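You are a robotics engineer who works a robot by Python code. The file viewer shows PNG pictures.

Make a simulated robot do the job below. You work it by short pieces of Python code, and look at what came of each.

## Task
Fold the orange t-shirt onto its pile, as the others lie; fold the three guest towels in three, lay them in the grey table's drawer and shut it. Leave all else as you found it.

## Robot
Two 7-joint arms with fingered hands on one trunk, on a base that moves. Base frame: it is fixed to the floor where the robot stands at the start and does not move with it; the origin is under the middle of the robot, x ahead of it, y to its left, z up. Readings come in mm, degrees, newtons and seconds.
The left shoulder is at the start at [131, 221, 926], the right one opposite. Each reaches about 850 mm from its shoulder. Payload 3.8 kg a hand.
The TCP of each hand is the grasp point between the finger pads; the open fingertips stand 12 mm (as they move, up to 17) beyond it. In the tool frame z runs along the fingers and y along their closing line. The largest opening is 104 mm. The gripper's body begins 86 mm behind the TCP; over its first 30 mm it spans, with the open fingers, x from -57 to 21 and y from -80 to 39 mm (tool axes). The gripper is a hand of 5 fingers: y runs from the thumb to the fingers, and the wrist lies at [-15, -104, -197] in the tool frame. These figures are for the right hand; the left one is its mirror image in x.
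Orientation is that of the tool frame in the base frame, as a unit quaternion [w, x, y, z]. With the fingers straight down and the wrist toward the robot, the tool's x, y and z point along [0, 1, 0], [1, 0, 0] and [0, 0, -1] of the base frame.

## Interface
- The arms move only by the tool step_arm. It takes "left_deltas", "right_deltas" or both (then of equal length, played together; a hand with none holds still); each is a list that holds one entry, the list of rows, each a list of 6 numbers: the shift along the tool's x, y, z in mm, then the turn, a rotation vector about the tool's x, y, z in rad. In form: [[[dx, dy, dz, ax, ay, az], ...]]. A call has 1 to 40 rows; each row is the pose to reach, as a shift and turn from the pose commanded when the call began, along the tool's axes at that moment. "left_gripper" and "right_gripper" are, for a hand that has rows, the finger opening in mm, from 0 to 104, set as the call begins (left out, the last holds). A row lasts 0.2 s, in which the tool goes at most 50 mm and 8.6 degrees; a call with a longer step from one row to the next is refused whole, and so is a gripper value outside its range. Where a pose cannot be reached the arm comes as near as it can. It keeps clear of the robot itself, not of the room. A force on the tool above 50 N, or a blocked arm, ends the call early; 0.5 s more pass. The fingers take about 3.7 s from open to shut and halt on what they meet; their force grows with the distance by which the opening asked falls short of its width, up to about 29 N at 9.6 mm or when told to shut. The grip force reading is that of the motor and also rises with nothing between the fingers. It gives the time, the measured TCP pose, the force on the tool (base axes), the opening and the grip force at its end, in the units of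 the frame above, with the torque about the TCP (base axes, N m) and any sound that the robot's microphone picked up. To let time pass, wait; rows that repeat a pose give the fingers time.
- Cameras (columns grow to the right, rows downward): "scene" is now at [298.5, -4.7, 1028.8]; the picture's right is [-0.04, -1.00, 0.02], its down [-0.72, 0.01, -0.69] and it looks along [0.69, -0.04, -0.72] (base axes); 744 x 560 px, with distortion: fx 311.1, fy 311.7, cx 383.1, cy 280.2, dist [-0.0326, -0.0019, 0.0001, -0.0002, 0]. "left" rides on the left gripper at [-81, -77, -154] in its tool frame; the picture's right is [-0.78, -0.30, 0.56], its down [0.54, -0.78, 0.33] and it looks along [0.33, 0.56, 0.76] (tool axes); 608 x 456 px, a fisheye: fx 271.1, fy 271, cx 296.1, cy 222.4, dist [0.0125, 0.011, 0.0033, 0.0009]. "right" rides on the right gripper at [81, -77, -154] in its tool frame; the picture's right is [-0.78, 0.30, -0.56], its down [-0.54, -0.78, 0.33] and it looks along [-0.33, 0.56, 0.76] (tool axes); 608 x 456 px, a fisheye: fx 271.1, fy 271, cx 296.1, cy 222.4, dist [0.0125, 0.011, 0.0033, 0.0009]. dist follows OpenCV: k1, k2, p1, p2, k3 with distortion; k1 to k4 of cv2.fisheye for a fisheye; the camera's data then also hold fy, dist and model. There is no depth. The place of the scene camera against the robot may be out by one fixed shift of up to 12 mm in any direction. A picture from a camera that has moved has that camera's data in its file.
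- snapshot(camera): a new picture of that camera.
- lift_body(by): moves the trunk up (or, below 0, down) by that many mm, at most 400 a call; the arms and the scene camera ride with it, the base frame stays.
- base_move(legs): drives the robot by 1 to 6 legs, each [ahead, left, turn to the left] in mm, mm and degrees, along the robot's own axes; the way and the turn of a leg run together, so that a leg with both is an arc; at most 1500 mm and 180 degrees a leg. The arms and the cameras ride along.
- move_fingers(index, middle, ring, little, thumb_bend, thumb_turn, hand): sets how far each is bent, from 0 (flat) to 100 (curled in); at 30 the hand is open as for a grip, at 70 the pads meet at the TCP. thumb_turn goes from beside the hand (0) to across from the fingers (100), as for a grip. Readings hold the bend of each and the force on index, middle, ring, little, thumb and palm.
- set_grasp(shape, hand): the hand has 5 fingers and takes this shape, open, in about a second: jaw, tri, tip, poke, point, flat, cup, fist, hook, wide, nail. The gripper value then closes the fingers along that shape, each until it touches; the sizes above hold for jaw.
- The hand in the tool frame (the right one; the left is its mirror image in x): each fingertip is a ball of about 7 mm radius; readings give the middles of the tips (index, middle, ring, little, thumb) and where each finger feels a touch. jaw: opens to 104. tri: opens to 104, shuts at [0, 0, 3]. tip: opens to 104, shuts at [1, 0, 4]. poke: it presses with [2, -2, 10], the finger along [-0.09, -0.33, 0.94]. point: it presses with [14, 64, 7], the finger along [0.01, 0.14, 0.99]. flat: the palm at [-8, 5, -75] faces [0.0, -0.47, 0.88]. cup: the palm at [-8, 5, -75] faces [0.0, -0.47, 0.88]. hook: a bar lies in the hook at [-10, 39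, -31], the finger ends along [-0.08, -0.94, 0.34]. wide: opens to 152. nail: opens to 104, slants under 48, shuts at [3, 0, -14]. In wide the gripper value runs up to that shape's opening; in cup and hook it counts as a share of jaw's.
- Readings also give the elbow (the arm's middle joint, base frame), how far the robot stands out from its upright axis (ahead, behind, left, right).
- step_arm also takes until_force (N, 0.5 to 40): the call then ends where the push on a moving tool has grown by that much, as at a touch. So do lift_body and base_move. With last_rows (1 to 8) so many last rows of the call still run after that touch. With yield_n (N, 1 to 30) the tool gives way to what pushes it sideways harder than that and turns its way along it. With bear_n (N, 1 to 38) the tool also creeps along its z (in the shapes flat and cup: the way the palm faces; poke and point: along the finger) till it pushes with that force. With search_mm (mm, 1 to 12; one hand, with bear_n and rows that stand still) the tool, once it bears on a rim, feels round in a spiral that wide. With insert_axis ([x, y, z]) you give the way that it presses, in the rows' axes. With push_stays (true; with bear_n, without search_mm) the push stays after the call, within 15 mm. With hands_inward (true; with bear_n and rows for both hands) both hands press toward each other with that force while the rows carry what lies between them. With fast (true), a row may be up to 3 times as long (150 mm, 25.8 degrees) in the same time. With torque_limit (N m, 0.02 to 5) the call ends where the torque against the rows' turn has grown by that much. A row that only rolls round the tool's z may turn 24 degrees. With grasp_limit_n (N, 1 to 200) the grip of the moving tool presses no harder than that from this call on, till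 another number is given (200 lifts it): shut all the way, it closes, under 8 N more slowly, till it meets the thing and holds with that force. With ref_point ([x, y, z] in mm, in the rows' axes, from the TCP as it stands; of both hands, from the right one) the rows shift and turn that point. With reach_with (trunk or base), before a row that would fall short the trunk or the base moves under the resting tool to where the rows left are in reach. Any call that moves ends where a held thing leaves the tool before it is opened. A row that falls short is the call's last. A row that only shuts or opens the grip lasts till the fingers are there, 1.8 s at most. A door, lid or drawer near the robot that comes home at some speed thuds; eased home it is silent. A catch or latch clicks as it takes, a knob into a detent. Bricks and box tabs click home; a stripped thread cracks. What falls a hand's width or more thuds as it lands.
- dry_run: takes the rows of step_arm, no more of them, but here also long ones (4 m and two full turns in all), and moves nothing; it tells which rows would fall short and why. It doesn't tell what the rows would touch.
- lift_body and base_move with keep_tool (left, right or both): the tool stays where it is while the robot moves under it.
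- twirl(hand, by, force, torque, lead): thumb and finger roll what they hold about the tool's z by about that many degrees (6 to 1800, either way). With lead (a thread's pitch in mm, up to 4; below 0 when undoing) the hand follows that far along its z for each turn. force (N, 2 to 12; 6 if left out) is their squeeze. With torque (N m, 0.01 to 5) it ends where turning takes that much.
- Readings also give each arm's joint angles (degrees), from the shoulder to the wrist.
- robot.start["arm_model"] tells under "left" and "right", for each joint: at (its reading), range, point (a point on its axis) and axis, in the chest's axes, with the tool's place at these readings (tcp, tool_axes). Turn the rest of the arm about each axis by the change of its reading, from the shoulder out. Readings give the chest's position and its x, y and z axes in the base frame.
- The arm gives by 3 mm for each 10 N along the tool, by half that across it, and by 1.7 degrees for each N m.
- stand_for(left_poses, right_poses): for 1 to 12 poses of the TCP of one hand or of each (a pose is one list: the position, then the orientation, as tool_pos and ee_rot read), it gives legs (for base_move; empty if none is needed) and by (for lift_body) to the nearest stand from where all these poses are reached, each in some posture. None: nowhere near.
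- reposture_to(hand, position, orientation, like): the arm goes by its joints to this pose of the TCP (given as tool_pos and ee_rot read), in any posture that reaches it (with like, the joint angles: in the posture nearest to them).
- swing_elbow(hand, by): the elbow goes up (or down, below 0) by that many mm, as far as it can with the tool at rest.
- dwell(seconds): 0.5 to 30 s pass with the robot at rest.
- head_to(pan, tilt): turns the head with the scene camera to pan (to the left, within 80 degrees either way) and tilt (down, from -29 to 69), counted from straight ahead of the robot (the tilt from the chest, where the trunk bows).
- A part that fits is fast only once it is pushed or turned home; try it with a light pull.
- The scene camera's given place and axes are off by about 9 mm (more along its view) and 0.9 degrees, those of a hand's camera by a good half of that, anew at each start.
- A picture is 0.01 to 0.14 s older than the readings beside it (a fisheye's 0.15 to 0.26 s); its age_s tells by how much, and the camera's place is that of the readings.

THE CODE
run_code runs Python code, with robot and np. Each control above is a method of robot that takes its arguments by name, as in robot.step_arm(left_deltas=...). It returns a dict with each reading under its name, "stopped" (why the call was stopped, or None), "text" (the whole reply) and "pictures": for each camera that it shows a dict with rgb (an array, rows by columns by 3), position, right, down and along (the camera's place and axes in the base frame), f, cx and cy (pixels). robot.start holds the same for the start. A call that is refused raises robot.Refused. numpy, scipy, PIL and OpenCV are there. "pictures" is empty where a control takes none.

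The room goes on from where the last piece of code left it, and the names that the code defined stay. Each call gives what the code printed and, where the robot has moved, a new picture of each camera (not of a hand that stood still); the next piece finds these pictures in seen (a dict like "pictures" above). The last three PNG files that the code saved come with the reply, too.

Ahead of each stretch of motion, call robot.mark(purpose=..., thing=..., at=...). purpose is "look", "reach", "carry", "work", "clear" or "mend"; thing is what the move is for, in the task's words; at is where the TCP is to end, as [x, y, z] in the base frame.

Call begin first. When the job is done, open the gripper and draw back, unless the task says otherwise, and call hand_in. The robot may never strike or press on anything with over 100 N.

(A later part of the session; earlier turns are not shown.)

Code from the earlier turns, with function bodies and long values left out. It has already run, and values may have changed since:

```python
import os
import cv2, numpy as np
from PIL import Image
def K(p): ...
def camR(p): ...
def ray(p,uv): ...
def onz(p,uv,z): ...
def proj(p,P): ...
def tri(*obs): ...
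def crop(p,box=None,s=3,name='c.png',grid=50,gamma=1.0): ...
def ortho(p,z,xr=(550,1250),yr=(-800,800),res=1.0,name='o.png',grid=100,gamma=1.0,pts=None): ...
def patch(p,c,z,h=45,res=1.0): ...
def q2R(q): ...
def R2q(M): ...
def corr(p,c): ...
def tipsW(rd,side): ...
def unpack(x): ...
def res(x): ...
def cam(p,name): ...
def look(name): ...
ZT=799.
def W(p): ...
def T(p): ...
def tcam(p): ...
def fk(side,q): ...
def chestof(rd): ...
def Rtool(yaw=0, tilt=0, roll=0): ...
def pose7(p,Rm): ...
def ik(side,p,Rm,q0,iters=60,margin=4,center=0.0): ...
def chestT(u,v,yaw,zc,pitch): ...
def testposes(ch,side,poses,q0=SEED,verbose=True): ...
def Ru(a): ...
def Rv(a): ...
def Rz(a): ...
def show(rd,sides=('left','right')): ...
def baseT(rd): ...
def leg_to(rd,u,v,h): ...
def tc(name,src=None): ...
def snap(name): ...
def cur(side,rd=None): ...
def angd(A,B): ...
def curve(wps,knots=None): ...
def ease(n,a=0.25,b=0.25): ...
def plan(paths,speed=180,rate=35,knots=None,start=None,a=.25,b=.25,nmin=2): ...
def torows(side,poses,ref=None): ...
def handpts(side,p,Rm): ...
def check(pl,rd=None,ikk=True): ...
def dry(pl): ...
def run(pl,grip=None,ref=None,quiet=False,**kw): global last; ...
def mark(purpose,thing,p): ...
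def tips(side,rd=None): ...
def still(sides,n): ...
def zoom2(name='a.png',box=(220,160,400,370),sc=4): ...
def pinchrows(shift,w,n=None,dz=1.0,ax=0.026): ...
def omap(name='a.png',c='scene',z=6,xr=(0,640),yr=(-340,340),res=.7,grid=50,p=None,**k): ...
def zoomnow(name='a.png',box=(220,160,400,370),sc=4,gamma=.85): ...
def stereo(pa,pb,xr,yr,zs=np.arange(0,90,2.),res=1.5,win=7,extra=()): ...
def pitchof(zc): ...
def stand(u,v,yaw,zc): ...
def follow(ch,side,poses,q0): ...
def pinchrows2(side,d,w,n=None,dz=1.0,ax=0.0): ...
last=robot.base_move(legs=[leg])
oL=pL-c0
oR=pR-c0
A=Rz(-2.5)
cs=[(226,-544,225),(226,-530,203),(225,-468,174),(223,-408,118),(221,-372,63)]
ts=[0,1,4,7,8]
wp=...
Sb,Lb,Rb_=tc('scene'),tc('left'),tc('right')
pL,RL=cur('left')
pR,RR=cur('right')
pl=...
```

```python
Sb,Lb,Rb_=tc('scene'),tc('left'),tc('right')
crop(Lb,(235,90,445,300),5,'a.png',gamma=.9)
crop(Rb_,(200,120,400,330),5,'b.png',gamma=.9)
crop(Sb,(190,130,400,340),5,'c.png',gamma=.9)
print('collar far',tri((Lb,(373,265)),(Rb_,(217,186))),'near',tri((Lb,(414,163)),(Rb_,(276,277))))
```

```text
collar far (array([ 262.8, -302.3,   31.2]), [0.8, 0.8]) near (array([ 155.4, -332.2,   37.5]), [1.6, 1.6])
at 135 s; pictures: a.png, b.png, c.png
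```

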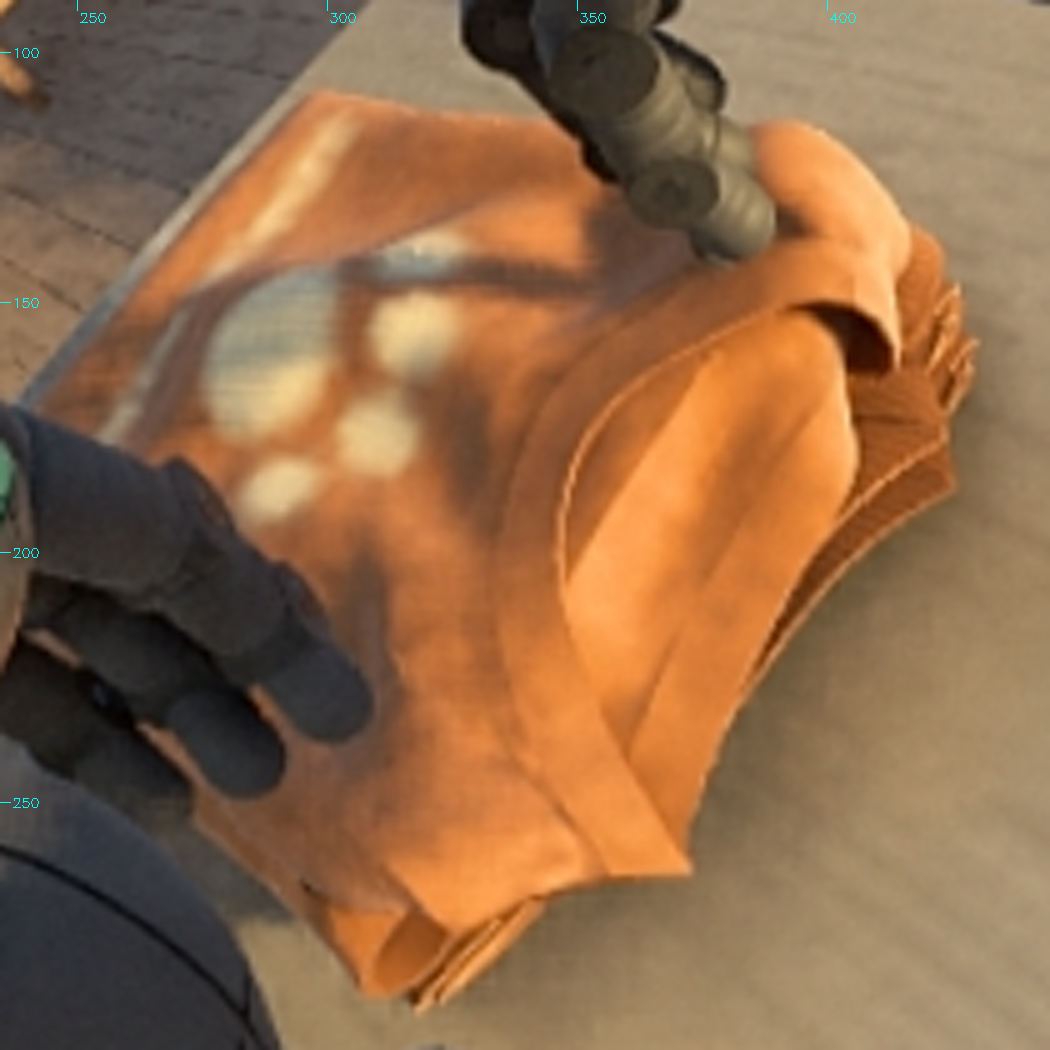

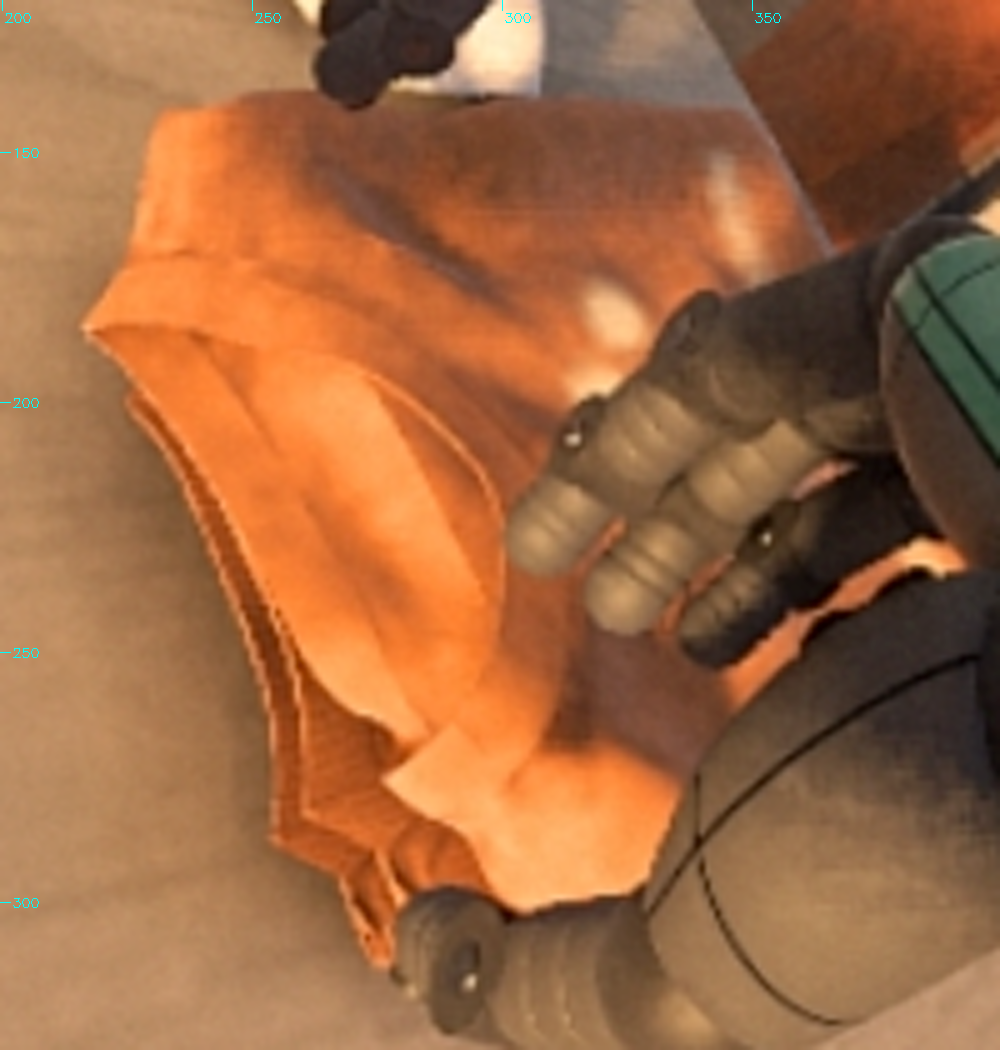

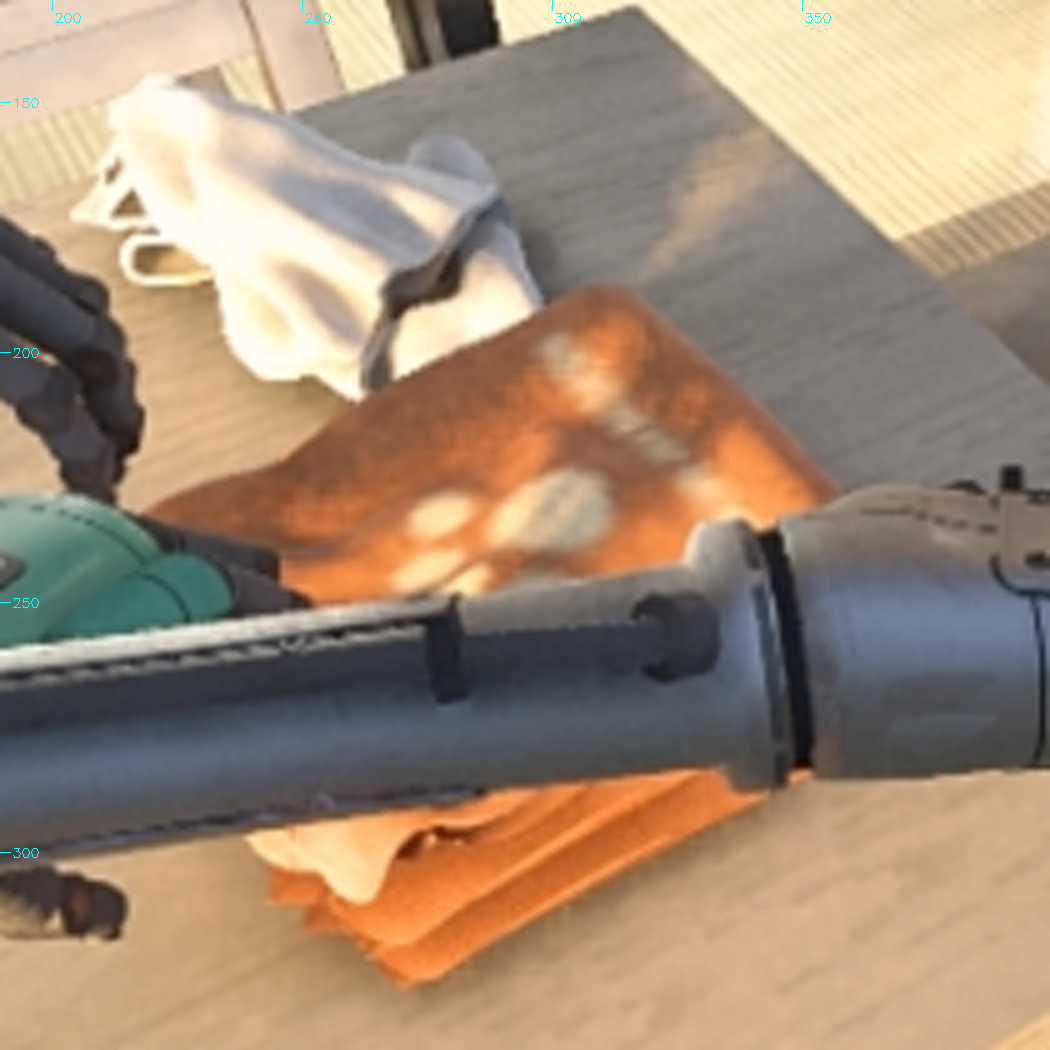

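```python
pR,RR=cur('right');pL,RL=cur('left');print(tips('right')-pR)
pl=plan({'right':[((132,-348,104),RR),((127,-360,82),RR),((125,-338,70),RR),((124,-296,63),RR),((120,-285,105),Rz(8)@RR)]},speed=110,rate=30)
check(pl);dry(pl)
mark("work","folded orange t-shirt, smooth shoulder",(124,-296,63))
run(pl,quiet=True)
pl=plan({'right':[((110,-400,175),Rtool(-22,8)),((80,-640,215),Rtool(-5,8))]},speed=230,rate=35)
check(pl);dry(pl)
mark("clear","folded orange t-shirt",(80,-640,215))
run(pl)
Sb=snap('scene');crop(Sb,(190,130,420,340),5,'a.png',gamma=.9)
omap('b.png',p=Sb,z=55,xr=(40,400),yr=(-620,-260),res=.45)
crop(snap('left'),(235,90,445,300),5,'c.png',gamma=.9)
```

```text
[[ 28.3 -16.2   1.1]
 [ 16.8 -29.4   1.1]
 [  6.6 -42.7   4.6]
 [ -4.2 -54.4  17.1]
 [-24.   20.6  -8.5]]
right rows 12 body zmin 102 ikerr 0 elbow zmin 250 qend [  81  -15  -92   95   28 -105  100]
every row is in reach
right fingertips at the last pose, as now bent (base frame): [[790.0, -239.0, 906.0], [780.0, -253.0, 905.0], [770.0, -267.0, 909.0], [760.0, -279.0, 921.0], [734.0, -206.0, 897.0]]
["right joints allow a turn about the tool's z of: [20.0, -170.0]"]
right rows 11 body zmin 153 ikerr 0 elbow zmin 265 qend [ 83  52 -65 117  63 -67  34]
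every row is in reach
right fingertips at the last pose, as now bent (base frame): [[730.0, -575.0, 1014.0], [728.0, -592.0, 1014.0], [726.0, -609.0, 1018.0], [723.0, -624.0, 1030.0], [666.0, -572.0, 1006.0]]
t 140.5 stopped None base [342.5, -181.4, -38.3] trunk [-228.0, 228.0] chest [-295.1 -273.   357.1] pitch 7.9 out [600.0, 360.0, 520.0, 510.0]
  right [  81.5 -640.2  214.2] F [-0.1  0.2  0. ] w 50.2 g 0.1 ff [0.0, 0.1, 0.0, 0.0, 0.0, 0.0] q [ 88  53 -72 116  64 -64  36] elb [-348 -768  328]
   right off [ 1.5 -0.2 -0.8] ang 0.1
["right joints allow a turn about the tool's z of: [150.0, -190.0]"]
at 141 s; pictures: scene, right, a.png, b.png, c.png
```

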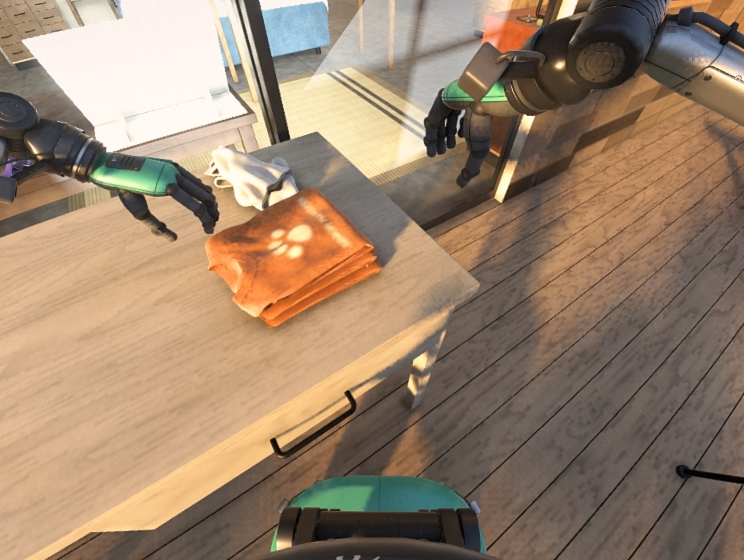

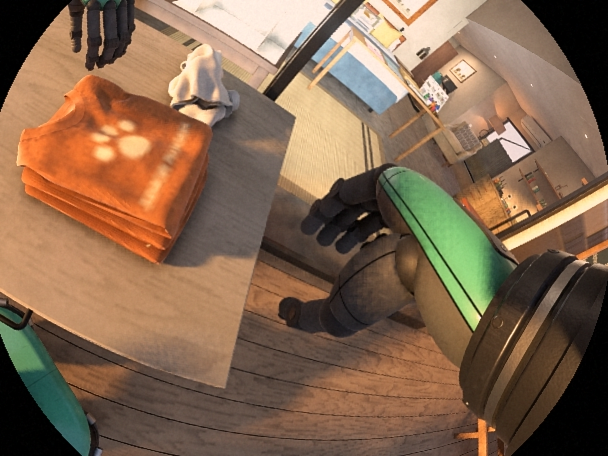

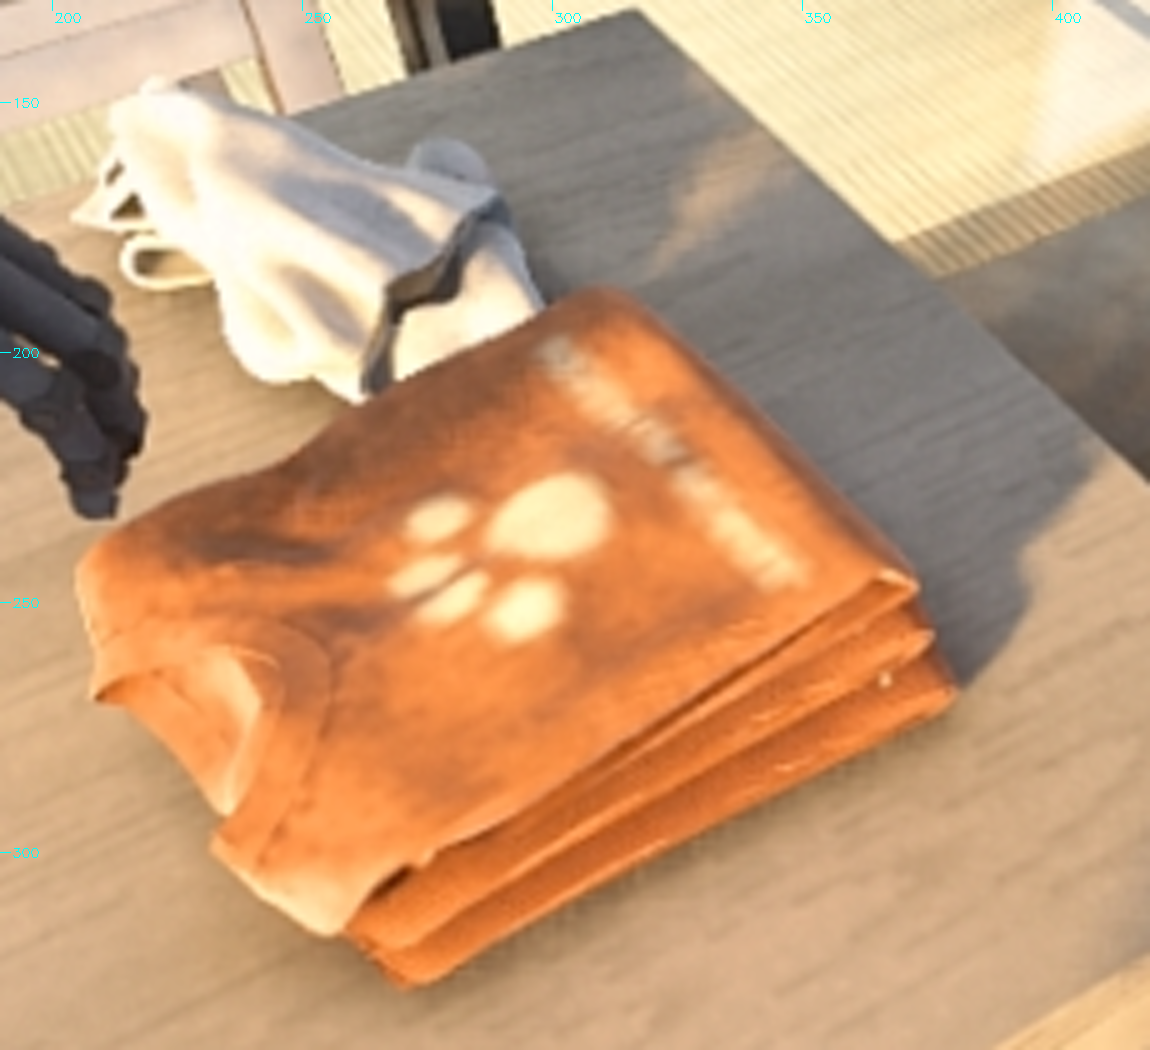

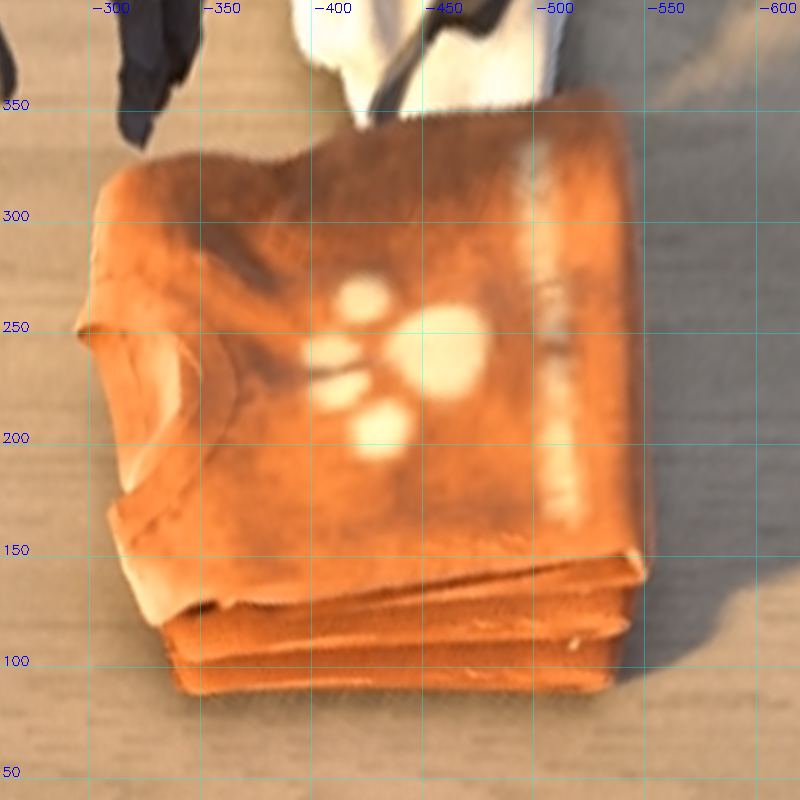

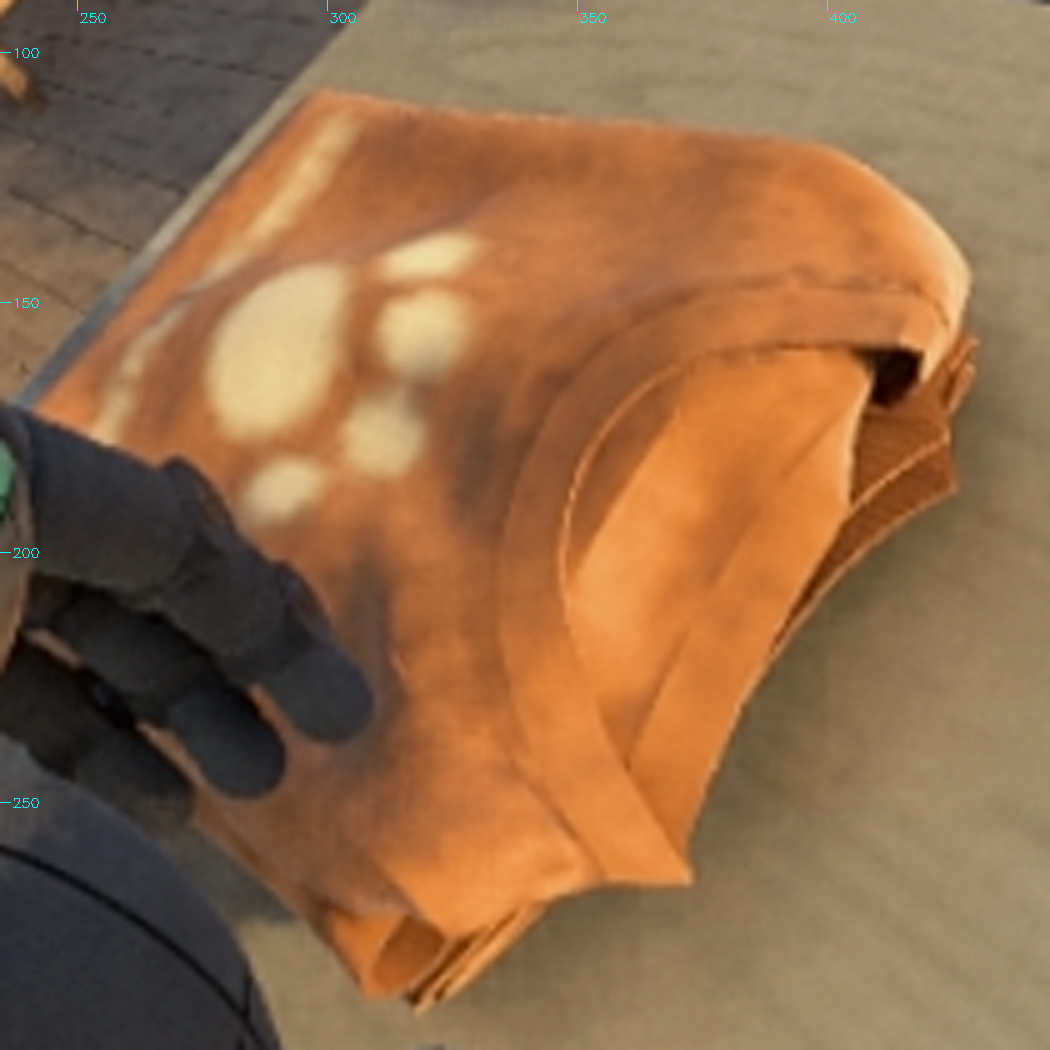

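```python
fs=sorted(os.listdir('pics'));print(len(fs),fs[:8],fs[-8:])
```

```text
278 ['000_left.json', '000_left.png', '000_right.json', '000_right.png', '000_scene.json', '000_scene.png', '001_left.json', '001_left.png'] ['132_left.json', '132_left.png', '133_left.json', '133_left.png', '133_right.json', '133_right.png', '133_scene.json', '133_scene.png']
at 141 s; pictures: none, as the robot has not moved
```

```python
import json
def loadpic(stem):
    d=json.load(open('pics/'+stem+'.json'));d['rgb']=np.array(Image.open('pics/'+stem+'.png').convert('RGB'))
    for k in('position','right','down','along','dist'): d[k]=np.array(d[k],float)
    return tcam(cam(d,stem.split('_')[1]))
print(open('pics/133_scene.json').read())
def allpics():
    out={};prev=[]
    for f in sorted(os.listdir('pics')):
        if f.endswith('.json'):
            p=loadpic(f[:-5]);key=np.r_[p['position'],p['along']*300]
            if any(np.linalg.norm(key-k)<15 for k in prev): continue
            prev.append(key);out[f[:-5]]=p
    return out
AP=allpics();print(len(AP))
def virt(p,c,half=170,n=360,gamma=1.0):
    c=np.array(c,float);d=c-p['position'];D=np.linalg.norm(d);d/=D
    rgt=np.cross(d,[0,0,1.]);rgt/=np.linalg.norm(rgt);dn=np.cross(d,rgt)
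    g=np.linspace(-half,half,n);A,B=np.meshgrid(g,g)
    Pw=c+A.reshape(-1,1)*rgt+B.reshape(-1,1)*dn
    uv=proj(p,Pw).astype(np.float32)
    o=cv2.remap(np.ascontiguousarray(p['rgb']),uv[:,0].reshape(n,n),uv[:,1].reshape(n,n),cv2.INTER_CUBIC)
    if gamma!=1:o=(255*(o/255.)**gamma).astype(np.uint8)
    def back(px,py): return proj(p,c+(px/(n-1)*2-1)*half*rgt+(py/(n-1)*2-1)*half*dn)[0]
    return o,back
def sheet(c,keys,name,half=170,n=300,cols=5,gamma=1.0,src=None):
    ims=[]
    for k in keys:
        o,_=virt((src or AP)[k],c,half,n,gamma);o=o.copy();cv2.putText(o,k,(3,14),0,.5,(0,255,255),1);ims.append(o)
    while len(ims)%cols: ims.append(ims[0]*0)
    Image.fromarray(np.vstack([np.hstack(ims[i:i+cols]) for i in range(0,len(ims),cols)])).save(name)
def best(c,k=20):
    L_=[]
    for key,p in AP.items():
        uv=proj(p,c)[0];h,w=p['rgb'].shape[:2]
        if 15<uv[0]<w-15 and 10<uv[1]<h-10 and (p['model']!='fisheye' or np.hypot(uv[0]-296,uv[1]-222)<300): L_.append((np.linalg.norm(np.array(c)-p['position'])/p['f'],key))
    return [x[1] for x in sorted(L_)[:k]]
cw=(510,-470,30);sheet(cw,best(cw),'a.png',gamma=1.3)
```

```text
{"position": [459.5, -274.3, 1256.8], "right": [-0.6198, -0.7848, -0.0002], "down": [-0.6261, 0.4946, -0.6028], "along": [0.4732, -0.3734, -0.7979], "f": 311.1, "cx": 383.1, "cy": 280.2, "fy": 311.7, "dist": [-0.0326, -0.0019, 0.0001, -0.0002, 0], "model": "radial", "age_s": 0.039}
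66
at 141 s; pictures: a.png
```

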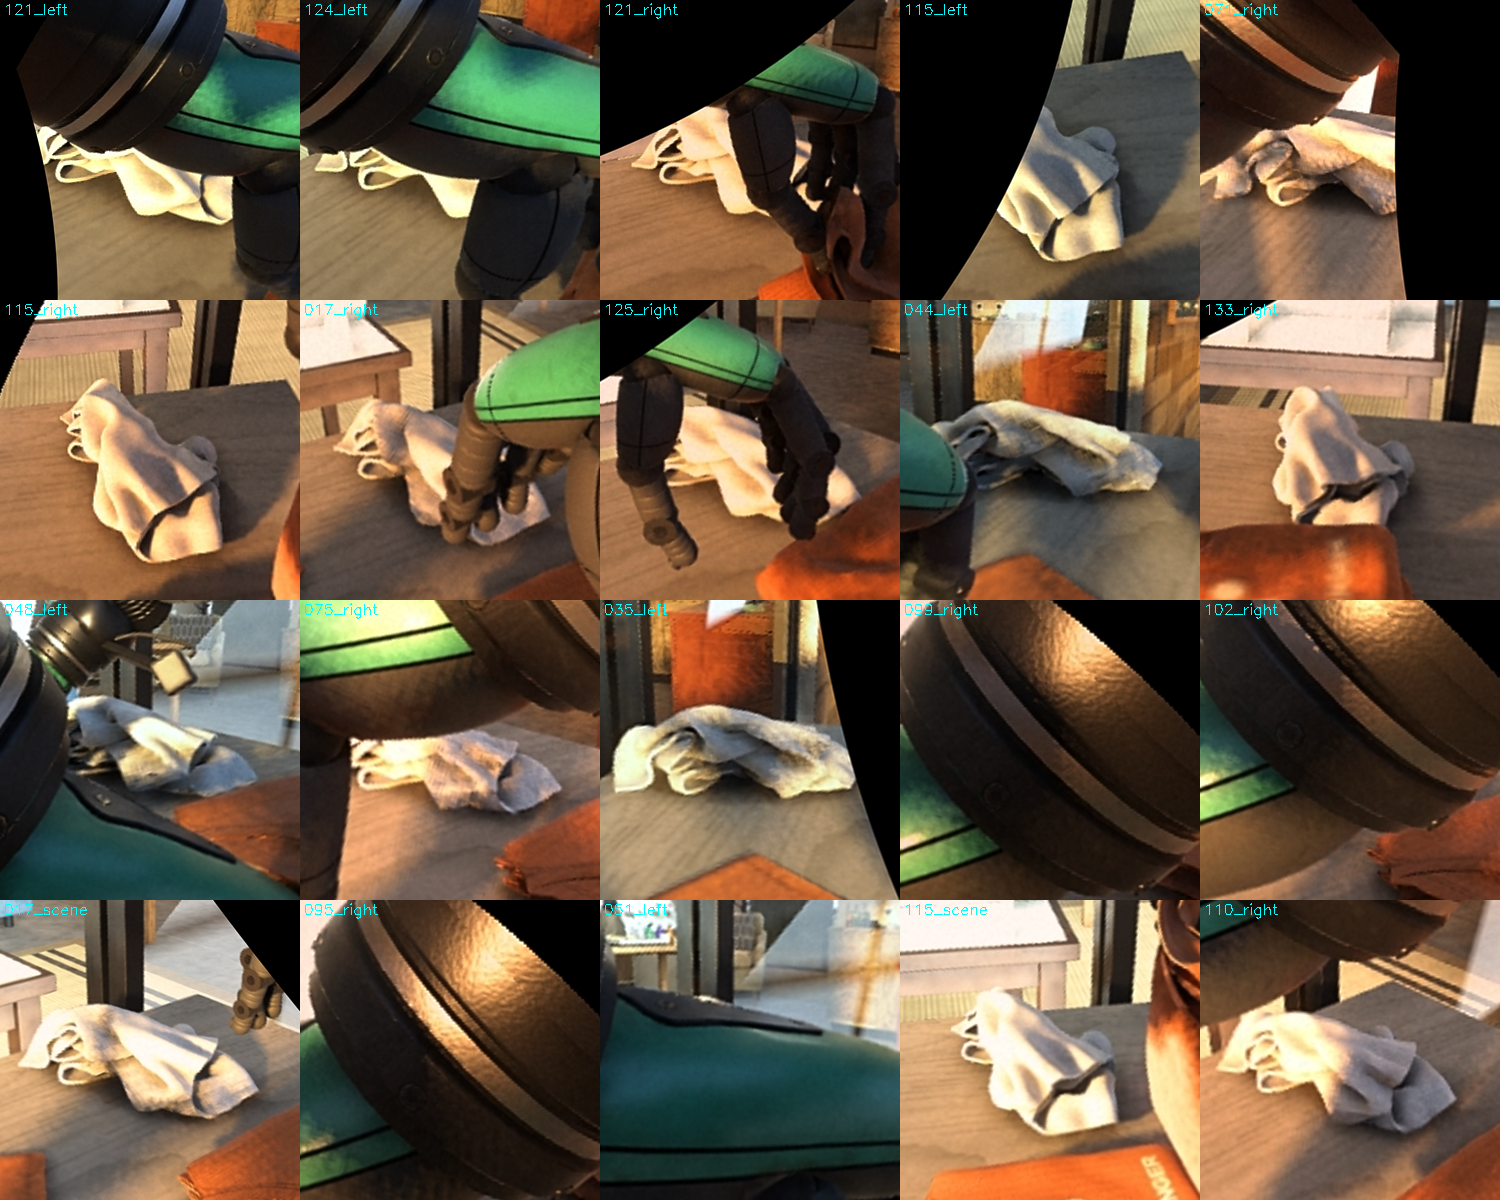

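```python
cw=(430,-490,25);keys=['115_left','115_right','017_scene','115_scene','110_right','133_right']
sheet(cw,keys,'a.png',half=110,n=480,cols=3,gamma=1.2)
```

```text
at 141 s; pictures: a.png
```

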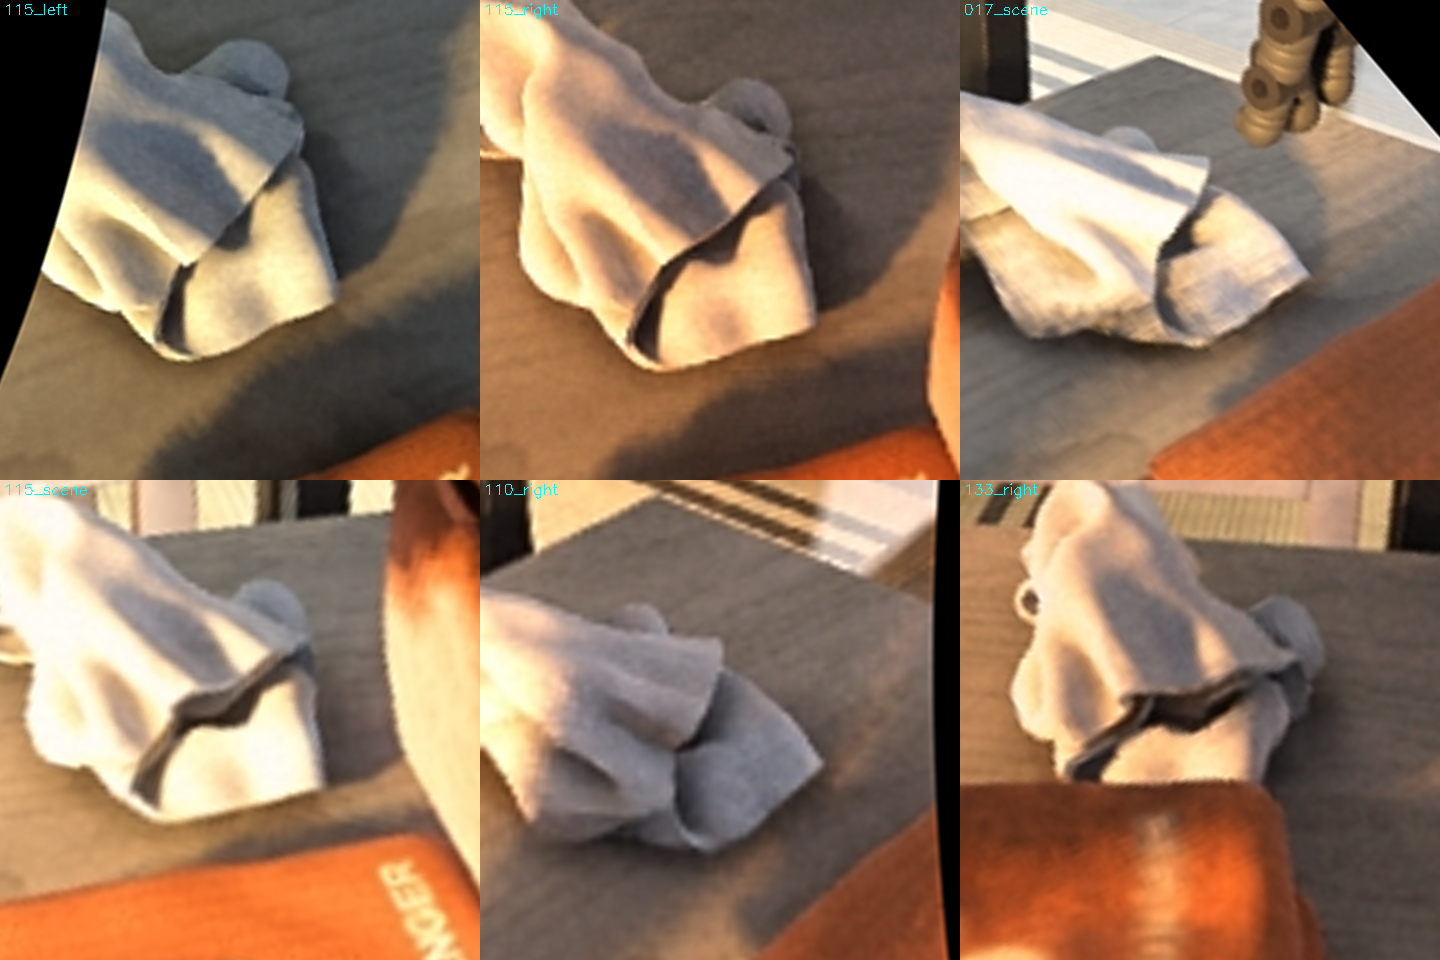

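```python
def trisheet(c,keys,pts,half,n,cols,src=None):
    obs=[]
    for (x,y) in pts:
        k=keys[int(y//n)*cols+int(x//n)];p=(src or AP)[k];_,back=virt(p,c,half,n);obs.append((p,back(x%n,y%n)))
    return tri(*obs)
f=lambda pts:trisheet(cw,keys,pts,110,480,3)
print('B',f([(337,297),(816,324),(1311,276),(326,786),(823,764)]))
print('A',f([(303,122),(792,150),(1209,158),(307,636),(722,640)]))
print('bend top',f([(186,264),(665,266),(1160,252),(178,700),(678,748),(1122,697)]))
print('bend low',f([(190,358),(662,371),(1200,346),(160,822),(705,852)]))
print('bulge',f([(245,40),(752,80),(1128,127),(268,580),(638,603),(1275,596)]))
# own body: knee and platform, from the side-fold pictures
print([k for k in AP if k.endswith('right')])
```

```text
B (array([ 391.7, -522.9,    5.1]), [2.6, 4.8, 2.3, 3.8, 4.6])
A (array([ 467.4, -535. ,   37.6]), [4.0, 3.3, 2.0, 4.5, 5.0])
bend top (array([ 422.6, -458.4,   35.8]), [3.2, 7.4, 2.4, 8.1, 5.9, 4.4])
bend low (array([ 393.4, -448.3,   -2.9]), [2.7, 7.3, 4.4, 4.0, 7.3])
bulge (array([ 511.8, -523.7,   45.8]), [7.1, 6.4, 0.9, 2.5, 4.8, 6.5])
['000_right', '003_right', '015_right', '017_right', '024_right', '030_right', '035_right', '038_right', '041_right', '044_right', '048_right', '051_right', '055_right', '059_right', '066_right', '071_right', '075_right', '079_right', '084_right', '089_right', '095_right', '099_right', '102_right', '110_right', '115_right', '121_right', '125_right', '133_right']
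at 141 s; pictures: none, as the robot has not moved
```

```python
print('knee',tri((AP['035_right'],(105,240)),(AP['038_right'],(99,243)),(AP['041_right'],(118,220)),(AP['044_right'],(187,118))))
print('plate',tri((AP['035_right'],(75,74)),(AP['038_right'],(117,75)),(AP['041_right'],(118,72)),(AP['044_right'],(182,8))))
print('handle',tri((AP['000_scene'],(497,281)),(AP['017_scene'],(574,470)),(AP['000_right'],(199,126))),tri((AP['000_scene'],(585,284)),(AP['017_scene'],(670,469)),(AP['000_right'],(266,179))))
ct=(190,500,30);sheet(ct,best(ct),'a.png',gamma=.75,half=190)
cy=(490,540,30);sheet(cy,best(cy),'b.png',gamma=.9,half=190)
```

```text
knee (array([-65.1, 115.4, -96.8]), [2.2, 2.6, 0.5, 4.3])
plate (array([-132. ,  126.9,   44.5]), [3.2, 10.1, 6.5, 5.7])
handle (array([ -31.5, -264. , -107.5]), [1.0, 1.5, 0.5]) (array([ -35.3, -395.3, -102.2]), [1.3, 0.6, 1.2])
at 141 s; pictures: a.png, b.png
```

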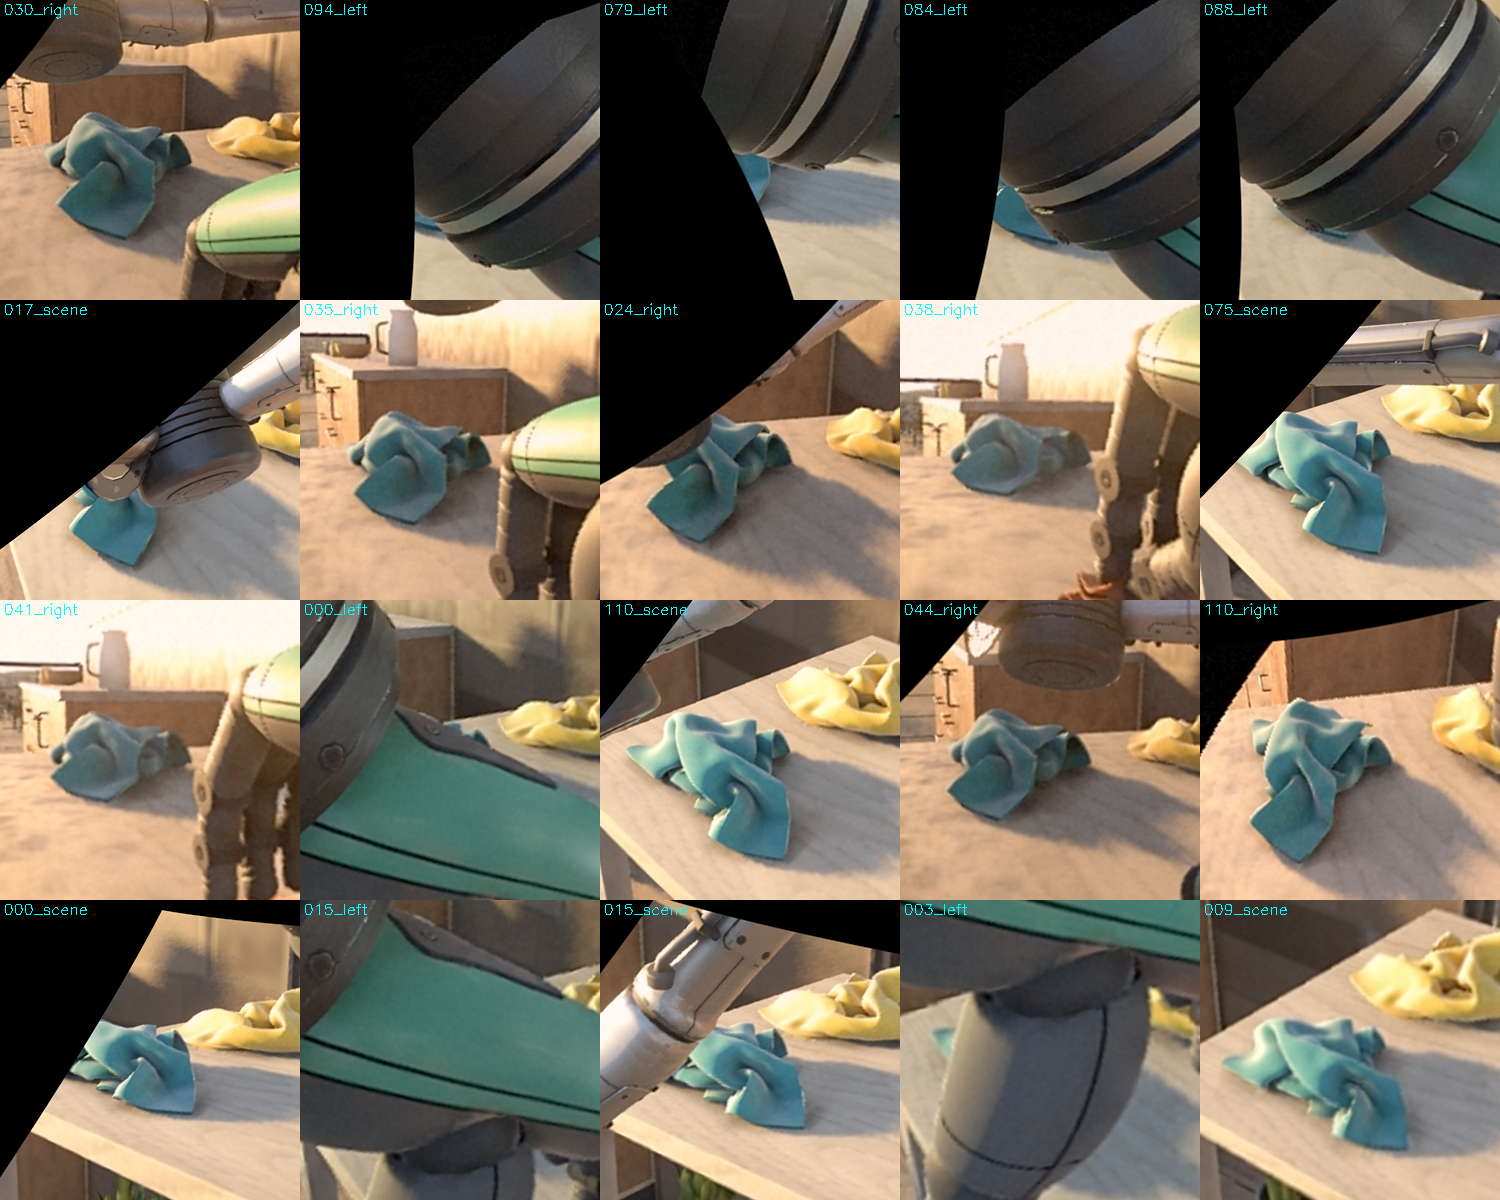

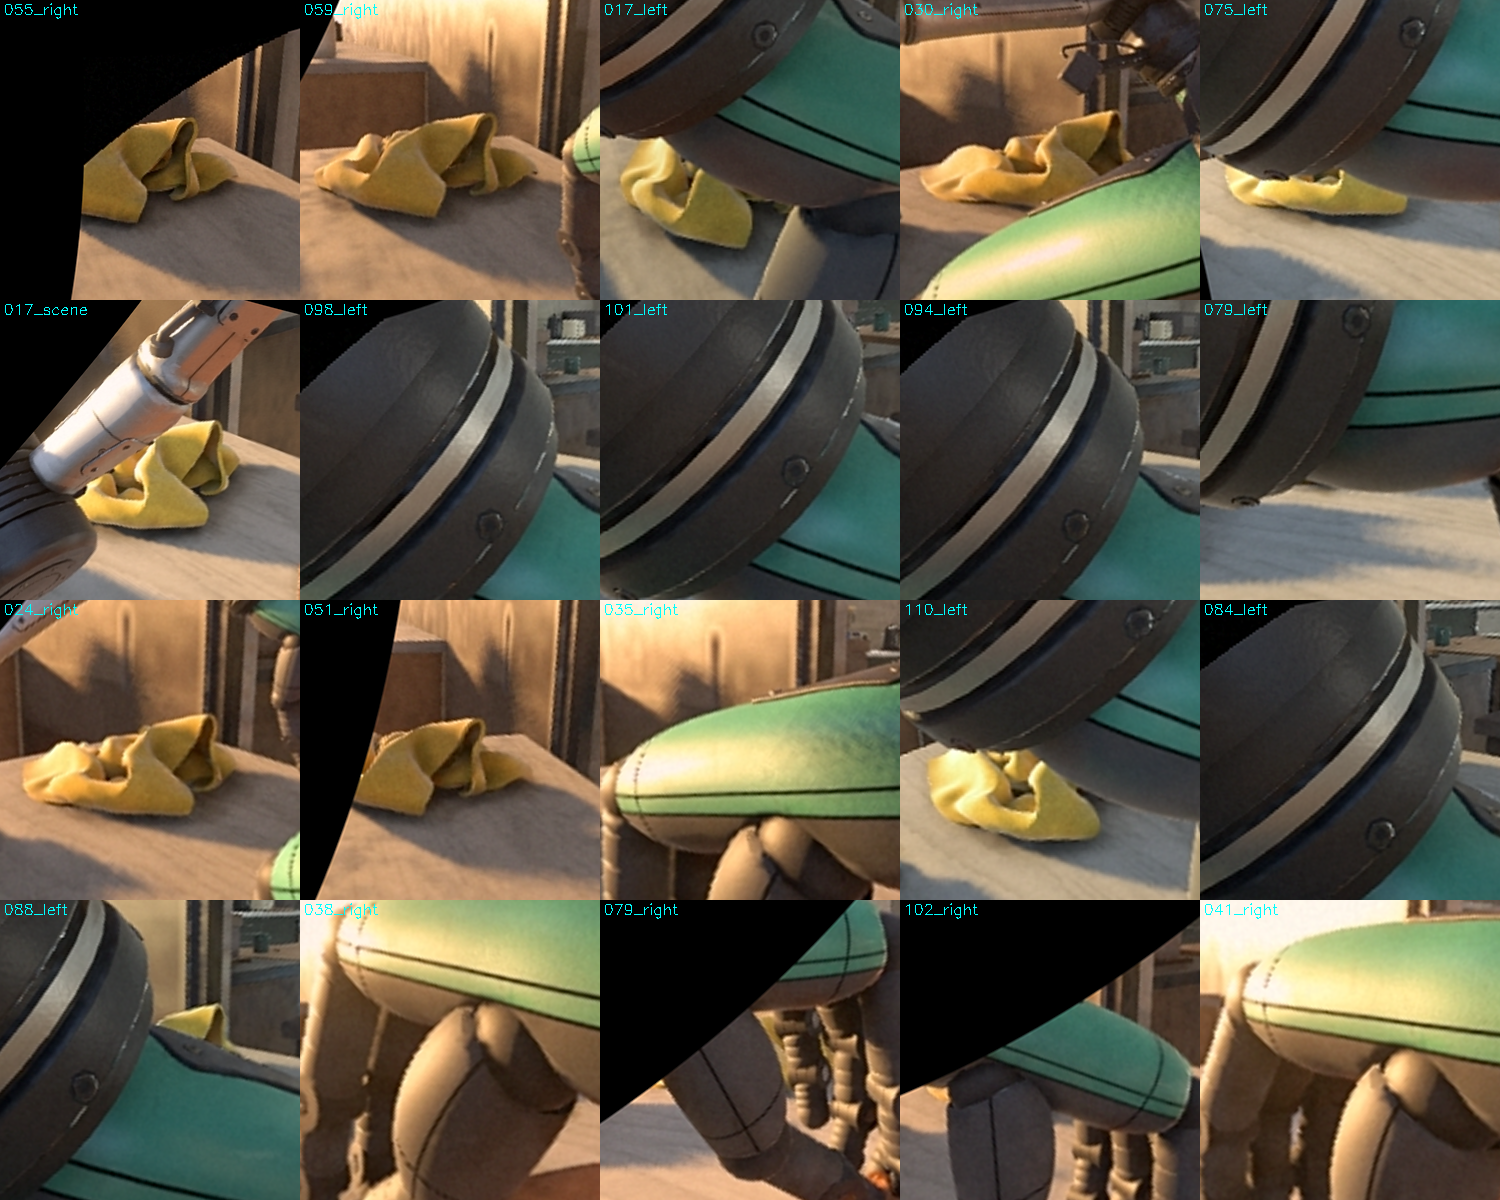

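```python
print('right leg foot',onz(AP['000_scene'],[(541,417),(554,422)],-ZT),'left leg foot',onz(AP['000_scene'],[(152,400),(165,398)],-ZT))
print('right leg foot',tri((AP['000_scene'],(554,422)),(AP['009_scene'],(510,421)),(AP['000_right'],(243,294))))
print('base front mid',tri((AP['015_scene'],(380,450)),(AP['003_right'],(62,308)),(AP['003_left'],(494,379))), T([0,0,0]))
for z in (150,250,330):
    q=onz(AP['003_right'],[(8,286),(31,287),(103,335),(118,358),(110,381),(60,422)],z-ZT);print(z,np.round(W(q)[:,:2]).tolist())
    q=onz(AP['000_right'],[(88,342),(112,377),(98,411)],z-ZT);print('  ',np.round(W(q)[:,:2]).tolist())
```

```text
right leg foot [[  30.6 -628.8 -799. ]
 [  15.6 -667.5 -799. ]] left leg foot [[  23.   662.8 -799. ]
 [  32.6  622.5 -799. ]]
right leg foot (array([   2.2, -647.7, -758.9]), [2.3, 5.0, 3.7])
base front mid (array([-422.5,  -88.5, -568.6]), [5.2, 4.4, 4.9]) [-653.6 -112.  -799. ]
150 [[160.0, 283.0], [216.0, 191.0], [216.0, -177.0], [161.0, -273.0], [55.0, -282.0], [-210.0, -161.0]]
   [[215.0, -174.0], [158.0, -278.0], [45.0, -279.0]]
250 [[174.0, 239.0], [226.0, 154.0], [226.0, -184.0], [175.0, -273.0], [78.0, -281.0], [-166.0, -169.0]]
   [[229.0, -184.0], [179.0, -276.0], [79.0, -277.0]]
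330 [[186.0, 203.0], [234.0, 125.0], [234.0, -189.0], [187.0, -272.0], [97.0, -279.0], [-130.0, -176.0]]
   [[241.0, -193.0], [195.0, -275.0], [106.0, -276.0]]
at 141 s; pictures: none, as the robot has not moved
```

```python
leg=leg_to(last,-258,-470,0);print(leg)
mark("reach","white guest towel",(250,-160,108))
last=robot.base_move(legs=[leg]);show(last);print(baseT(last))
RB=Rv(-8)@Rtool(65,2)
pl=plan({'right':[((335,-610,175),Rtool(50,4)),((385,-610,135),Rv(-8)@Rtool(72,2))],
         'left':[((320,-270,150),Rv(-8)@Rtool(-58)),((410,-400,165),Rv(-18)@Rtool(-55))]},speed=200,rate=35)
check(pl);dry(pl)
```

```text
[100.3411259915134, -181.90549685908445, 34.379999999999995]
t 142.7 stopped None base [363.2, -383.4, -4.1] trunk [-229.0, 228.0] chest [-255.8 -470.   357.2] pitch 7.8 out [600.0, 370.0, 520.0, 510.0]
  left [ 247.9 -160.6  108.3] F [-0.3  0.1  0.2] w 48.5 g 0.1 ff [0.0, 0.1, 0.0, 0.0, 0.0, 0.0] q [ 45  54 -22  81 102 -89 -68] elb [-82 -21 224]
  right [ 261.6 -561.5  214.9] F [-0.2 -0.   0. ] w 50.2 g 0.1 ff [0.0, 0.0, 0.0, 0.0, 0.2, 0.0] q [ 88  53 -72 116  64 -64  36] elb [ -21 -910  328]
[-265.  -469.7   -0.2]
right rows 10 body zmin 179 ikerr 0 elbow zmin 298 qend [ 83  35 -69  64 101 -63 -54]
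left rows 10 body zmin 152 ikerr 0 elbow zmin 223 qend [ 67  24 -43  77  58 -63 -26]
every row is in reach
left fingertips at the last pose, as now bent (base frame): [[1055.0, -391.0, 964.0], [1069.0, -382.0, 968.0], [1081.0, -374.0, 976.0], [1091.0, -367.0, 991.0], [1028.0, -333.0, 955.0]]
right fingertips at the last pose, as now bent (base frame): [[1010.0, -537.0, 931.0], [1026.0, -543.0, 934.0], [1041.0, -549.0, 940.0], [1053.0, -554.0, 954.0], [992.0, -600.0, 928.0]]
at 143 s; pictures: scene, right, left
```

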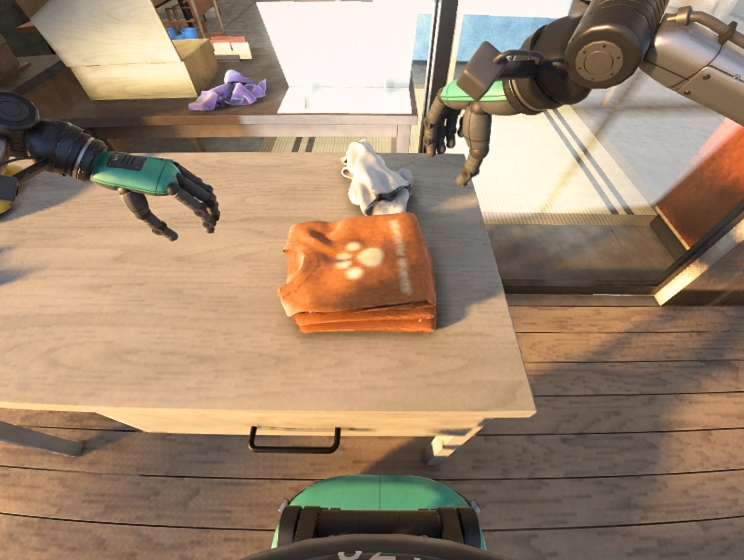

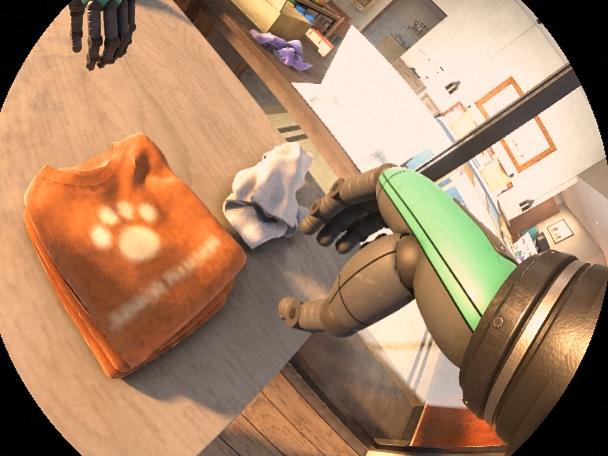

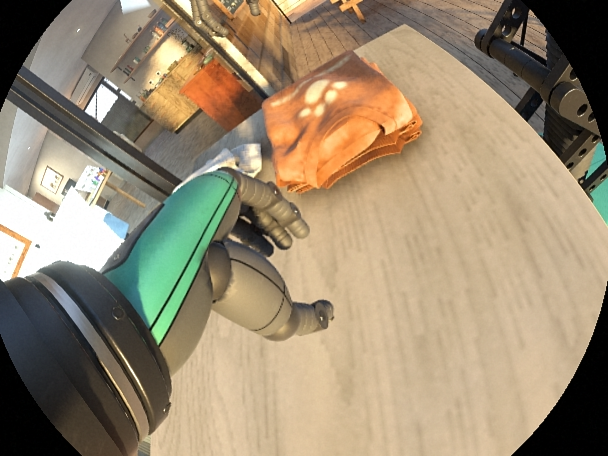

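```python
pl=plan({'right':[((350,-600,175),Rtool(50,4)),((425,-600,125),Rv(-10)@Rtool(72,2))],
         'left':[((330,-280,150),Rv(-8)@Rtool(-58)),((430,-400,160),Rv(-18)@Rtool(-55))]},speed=200,rate=35)
dry(pl)
mark("reach","white guest towel",(467,-535,50))
run(pl,grip={'left':44,'right':44})
NOW={'L':snap('left'),'R':snap('right'),'S':snap('scene')}
cw=(460,-500,25);sheet(cw,['L','R'],'a.png',half=130,n=720,cols=2,gamma=1.2,src=NOW)
```

```text
every row is in reach
left fingertips at the last pose, as now bent (base frame): [[1075.0, -392.0, 958.0], [1089.0, -383.0, 963.0], [1101.0, -375.0, 971.0], [1111.0, -368.0, 986.0], [1048.0, -334.0, 950.0]]
right fingertips at the last pose, as now bent (base frame): [[1051.0, -530.0, 921.0], [1066.0, -536.0, 924.0], [1081.0, -542.0, 931.0], [1093.0, -547.0, 945.0], [1032.0, -592.0, 918.0]]
t 145.8 stopped None base [363.3, -383.6, -4.1] trunk [-229.0, 228.0] chest [-254.4 -470.9  357.2] pitch 7.9 out [750.0, 370.0, 380.0, 390.0]
  right [ 426.2 -601.9  124.5] F [-0.3 -0.2  0. ] w 44.1 g 0.0 ff [0.1, 0.2, 0.0, 0.0, 0.1, 0.0] q [ 83  25 -65  48  99 -64 -63] elb [  53 -792  295]
  left [ 430.7 -400.5  158.9] F [-0.2  0.3 -0.1] w 43.9 g 0.1 ff [0.0, 0.1, 0.0, 0.0, 0.0, 0.0] q [ 69  20 -42  70  58 -62 -30] elb [  43 -168  235]
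   right off [ 1.2 -1.9 -0.5] ang 0.1
   left off [ 0.7 -0.5 -1.1] ang 0.3
["left joints allow a turn about the tool's z of: [40.0, -140.0]", "right joints allow a turn about the tool's z of: [160.0, -10.0]"]
at 146 s; pictures: scene, right, left, a.png
```

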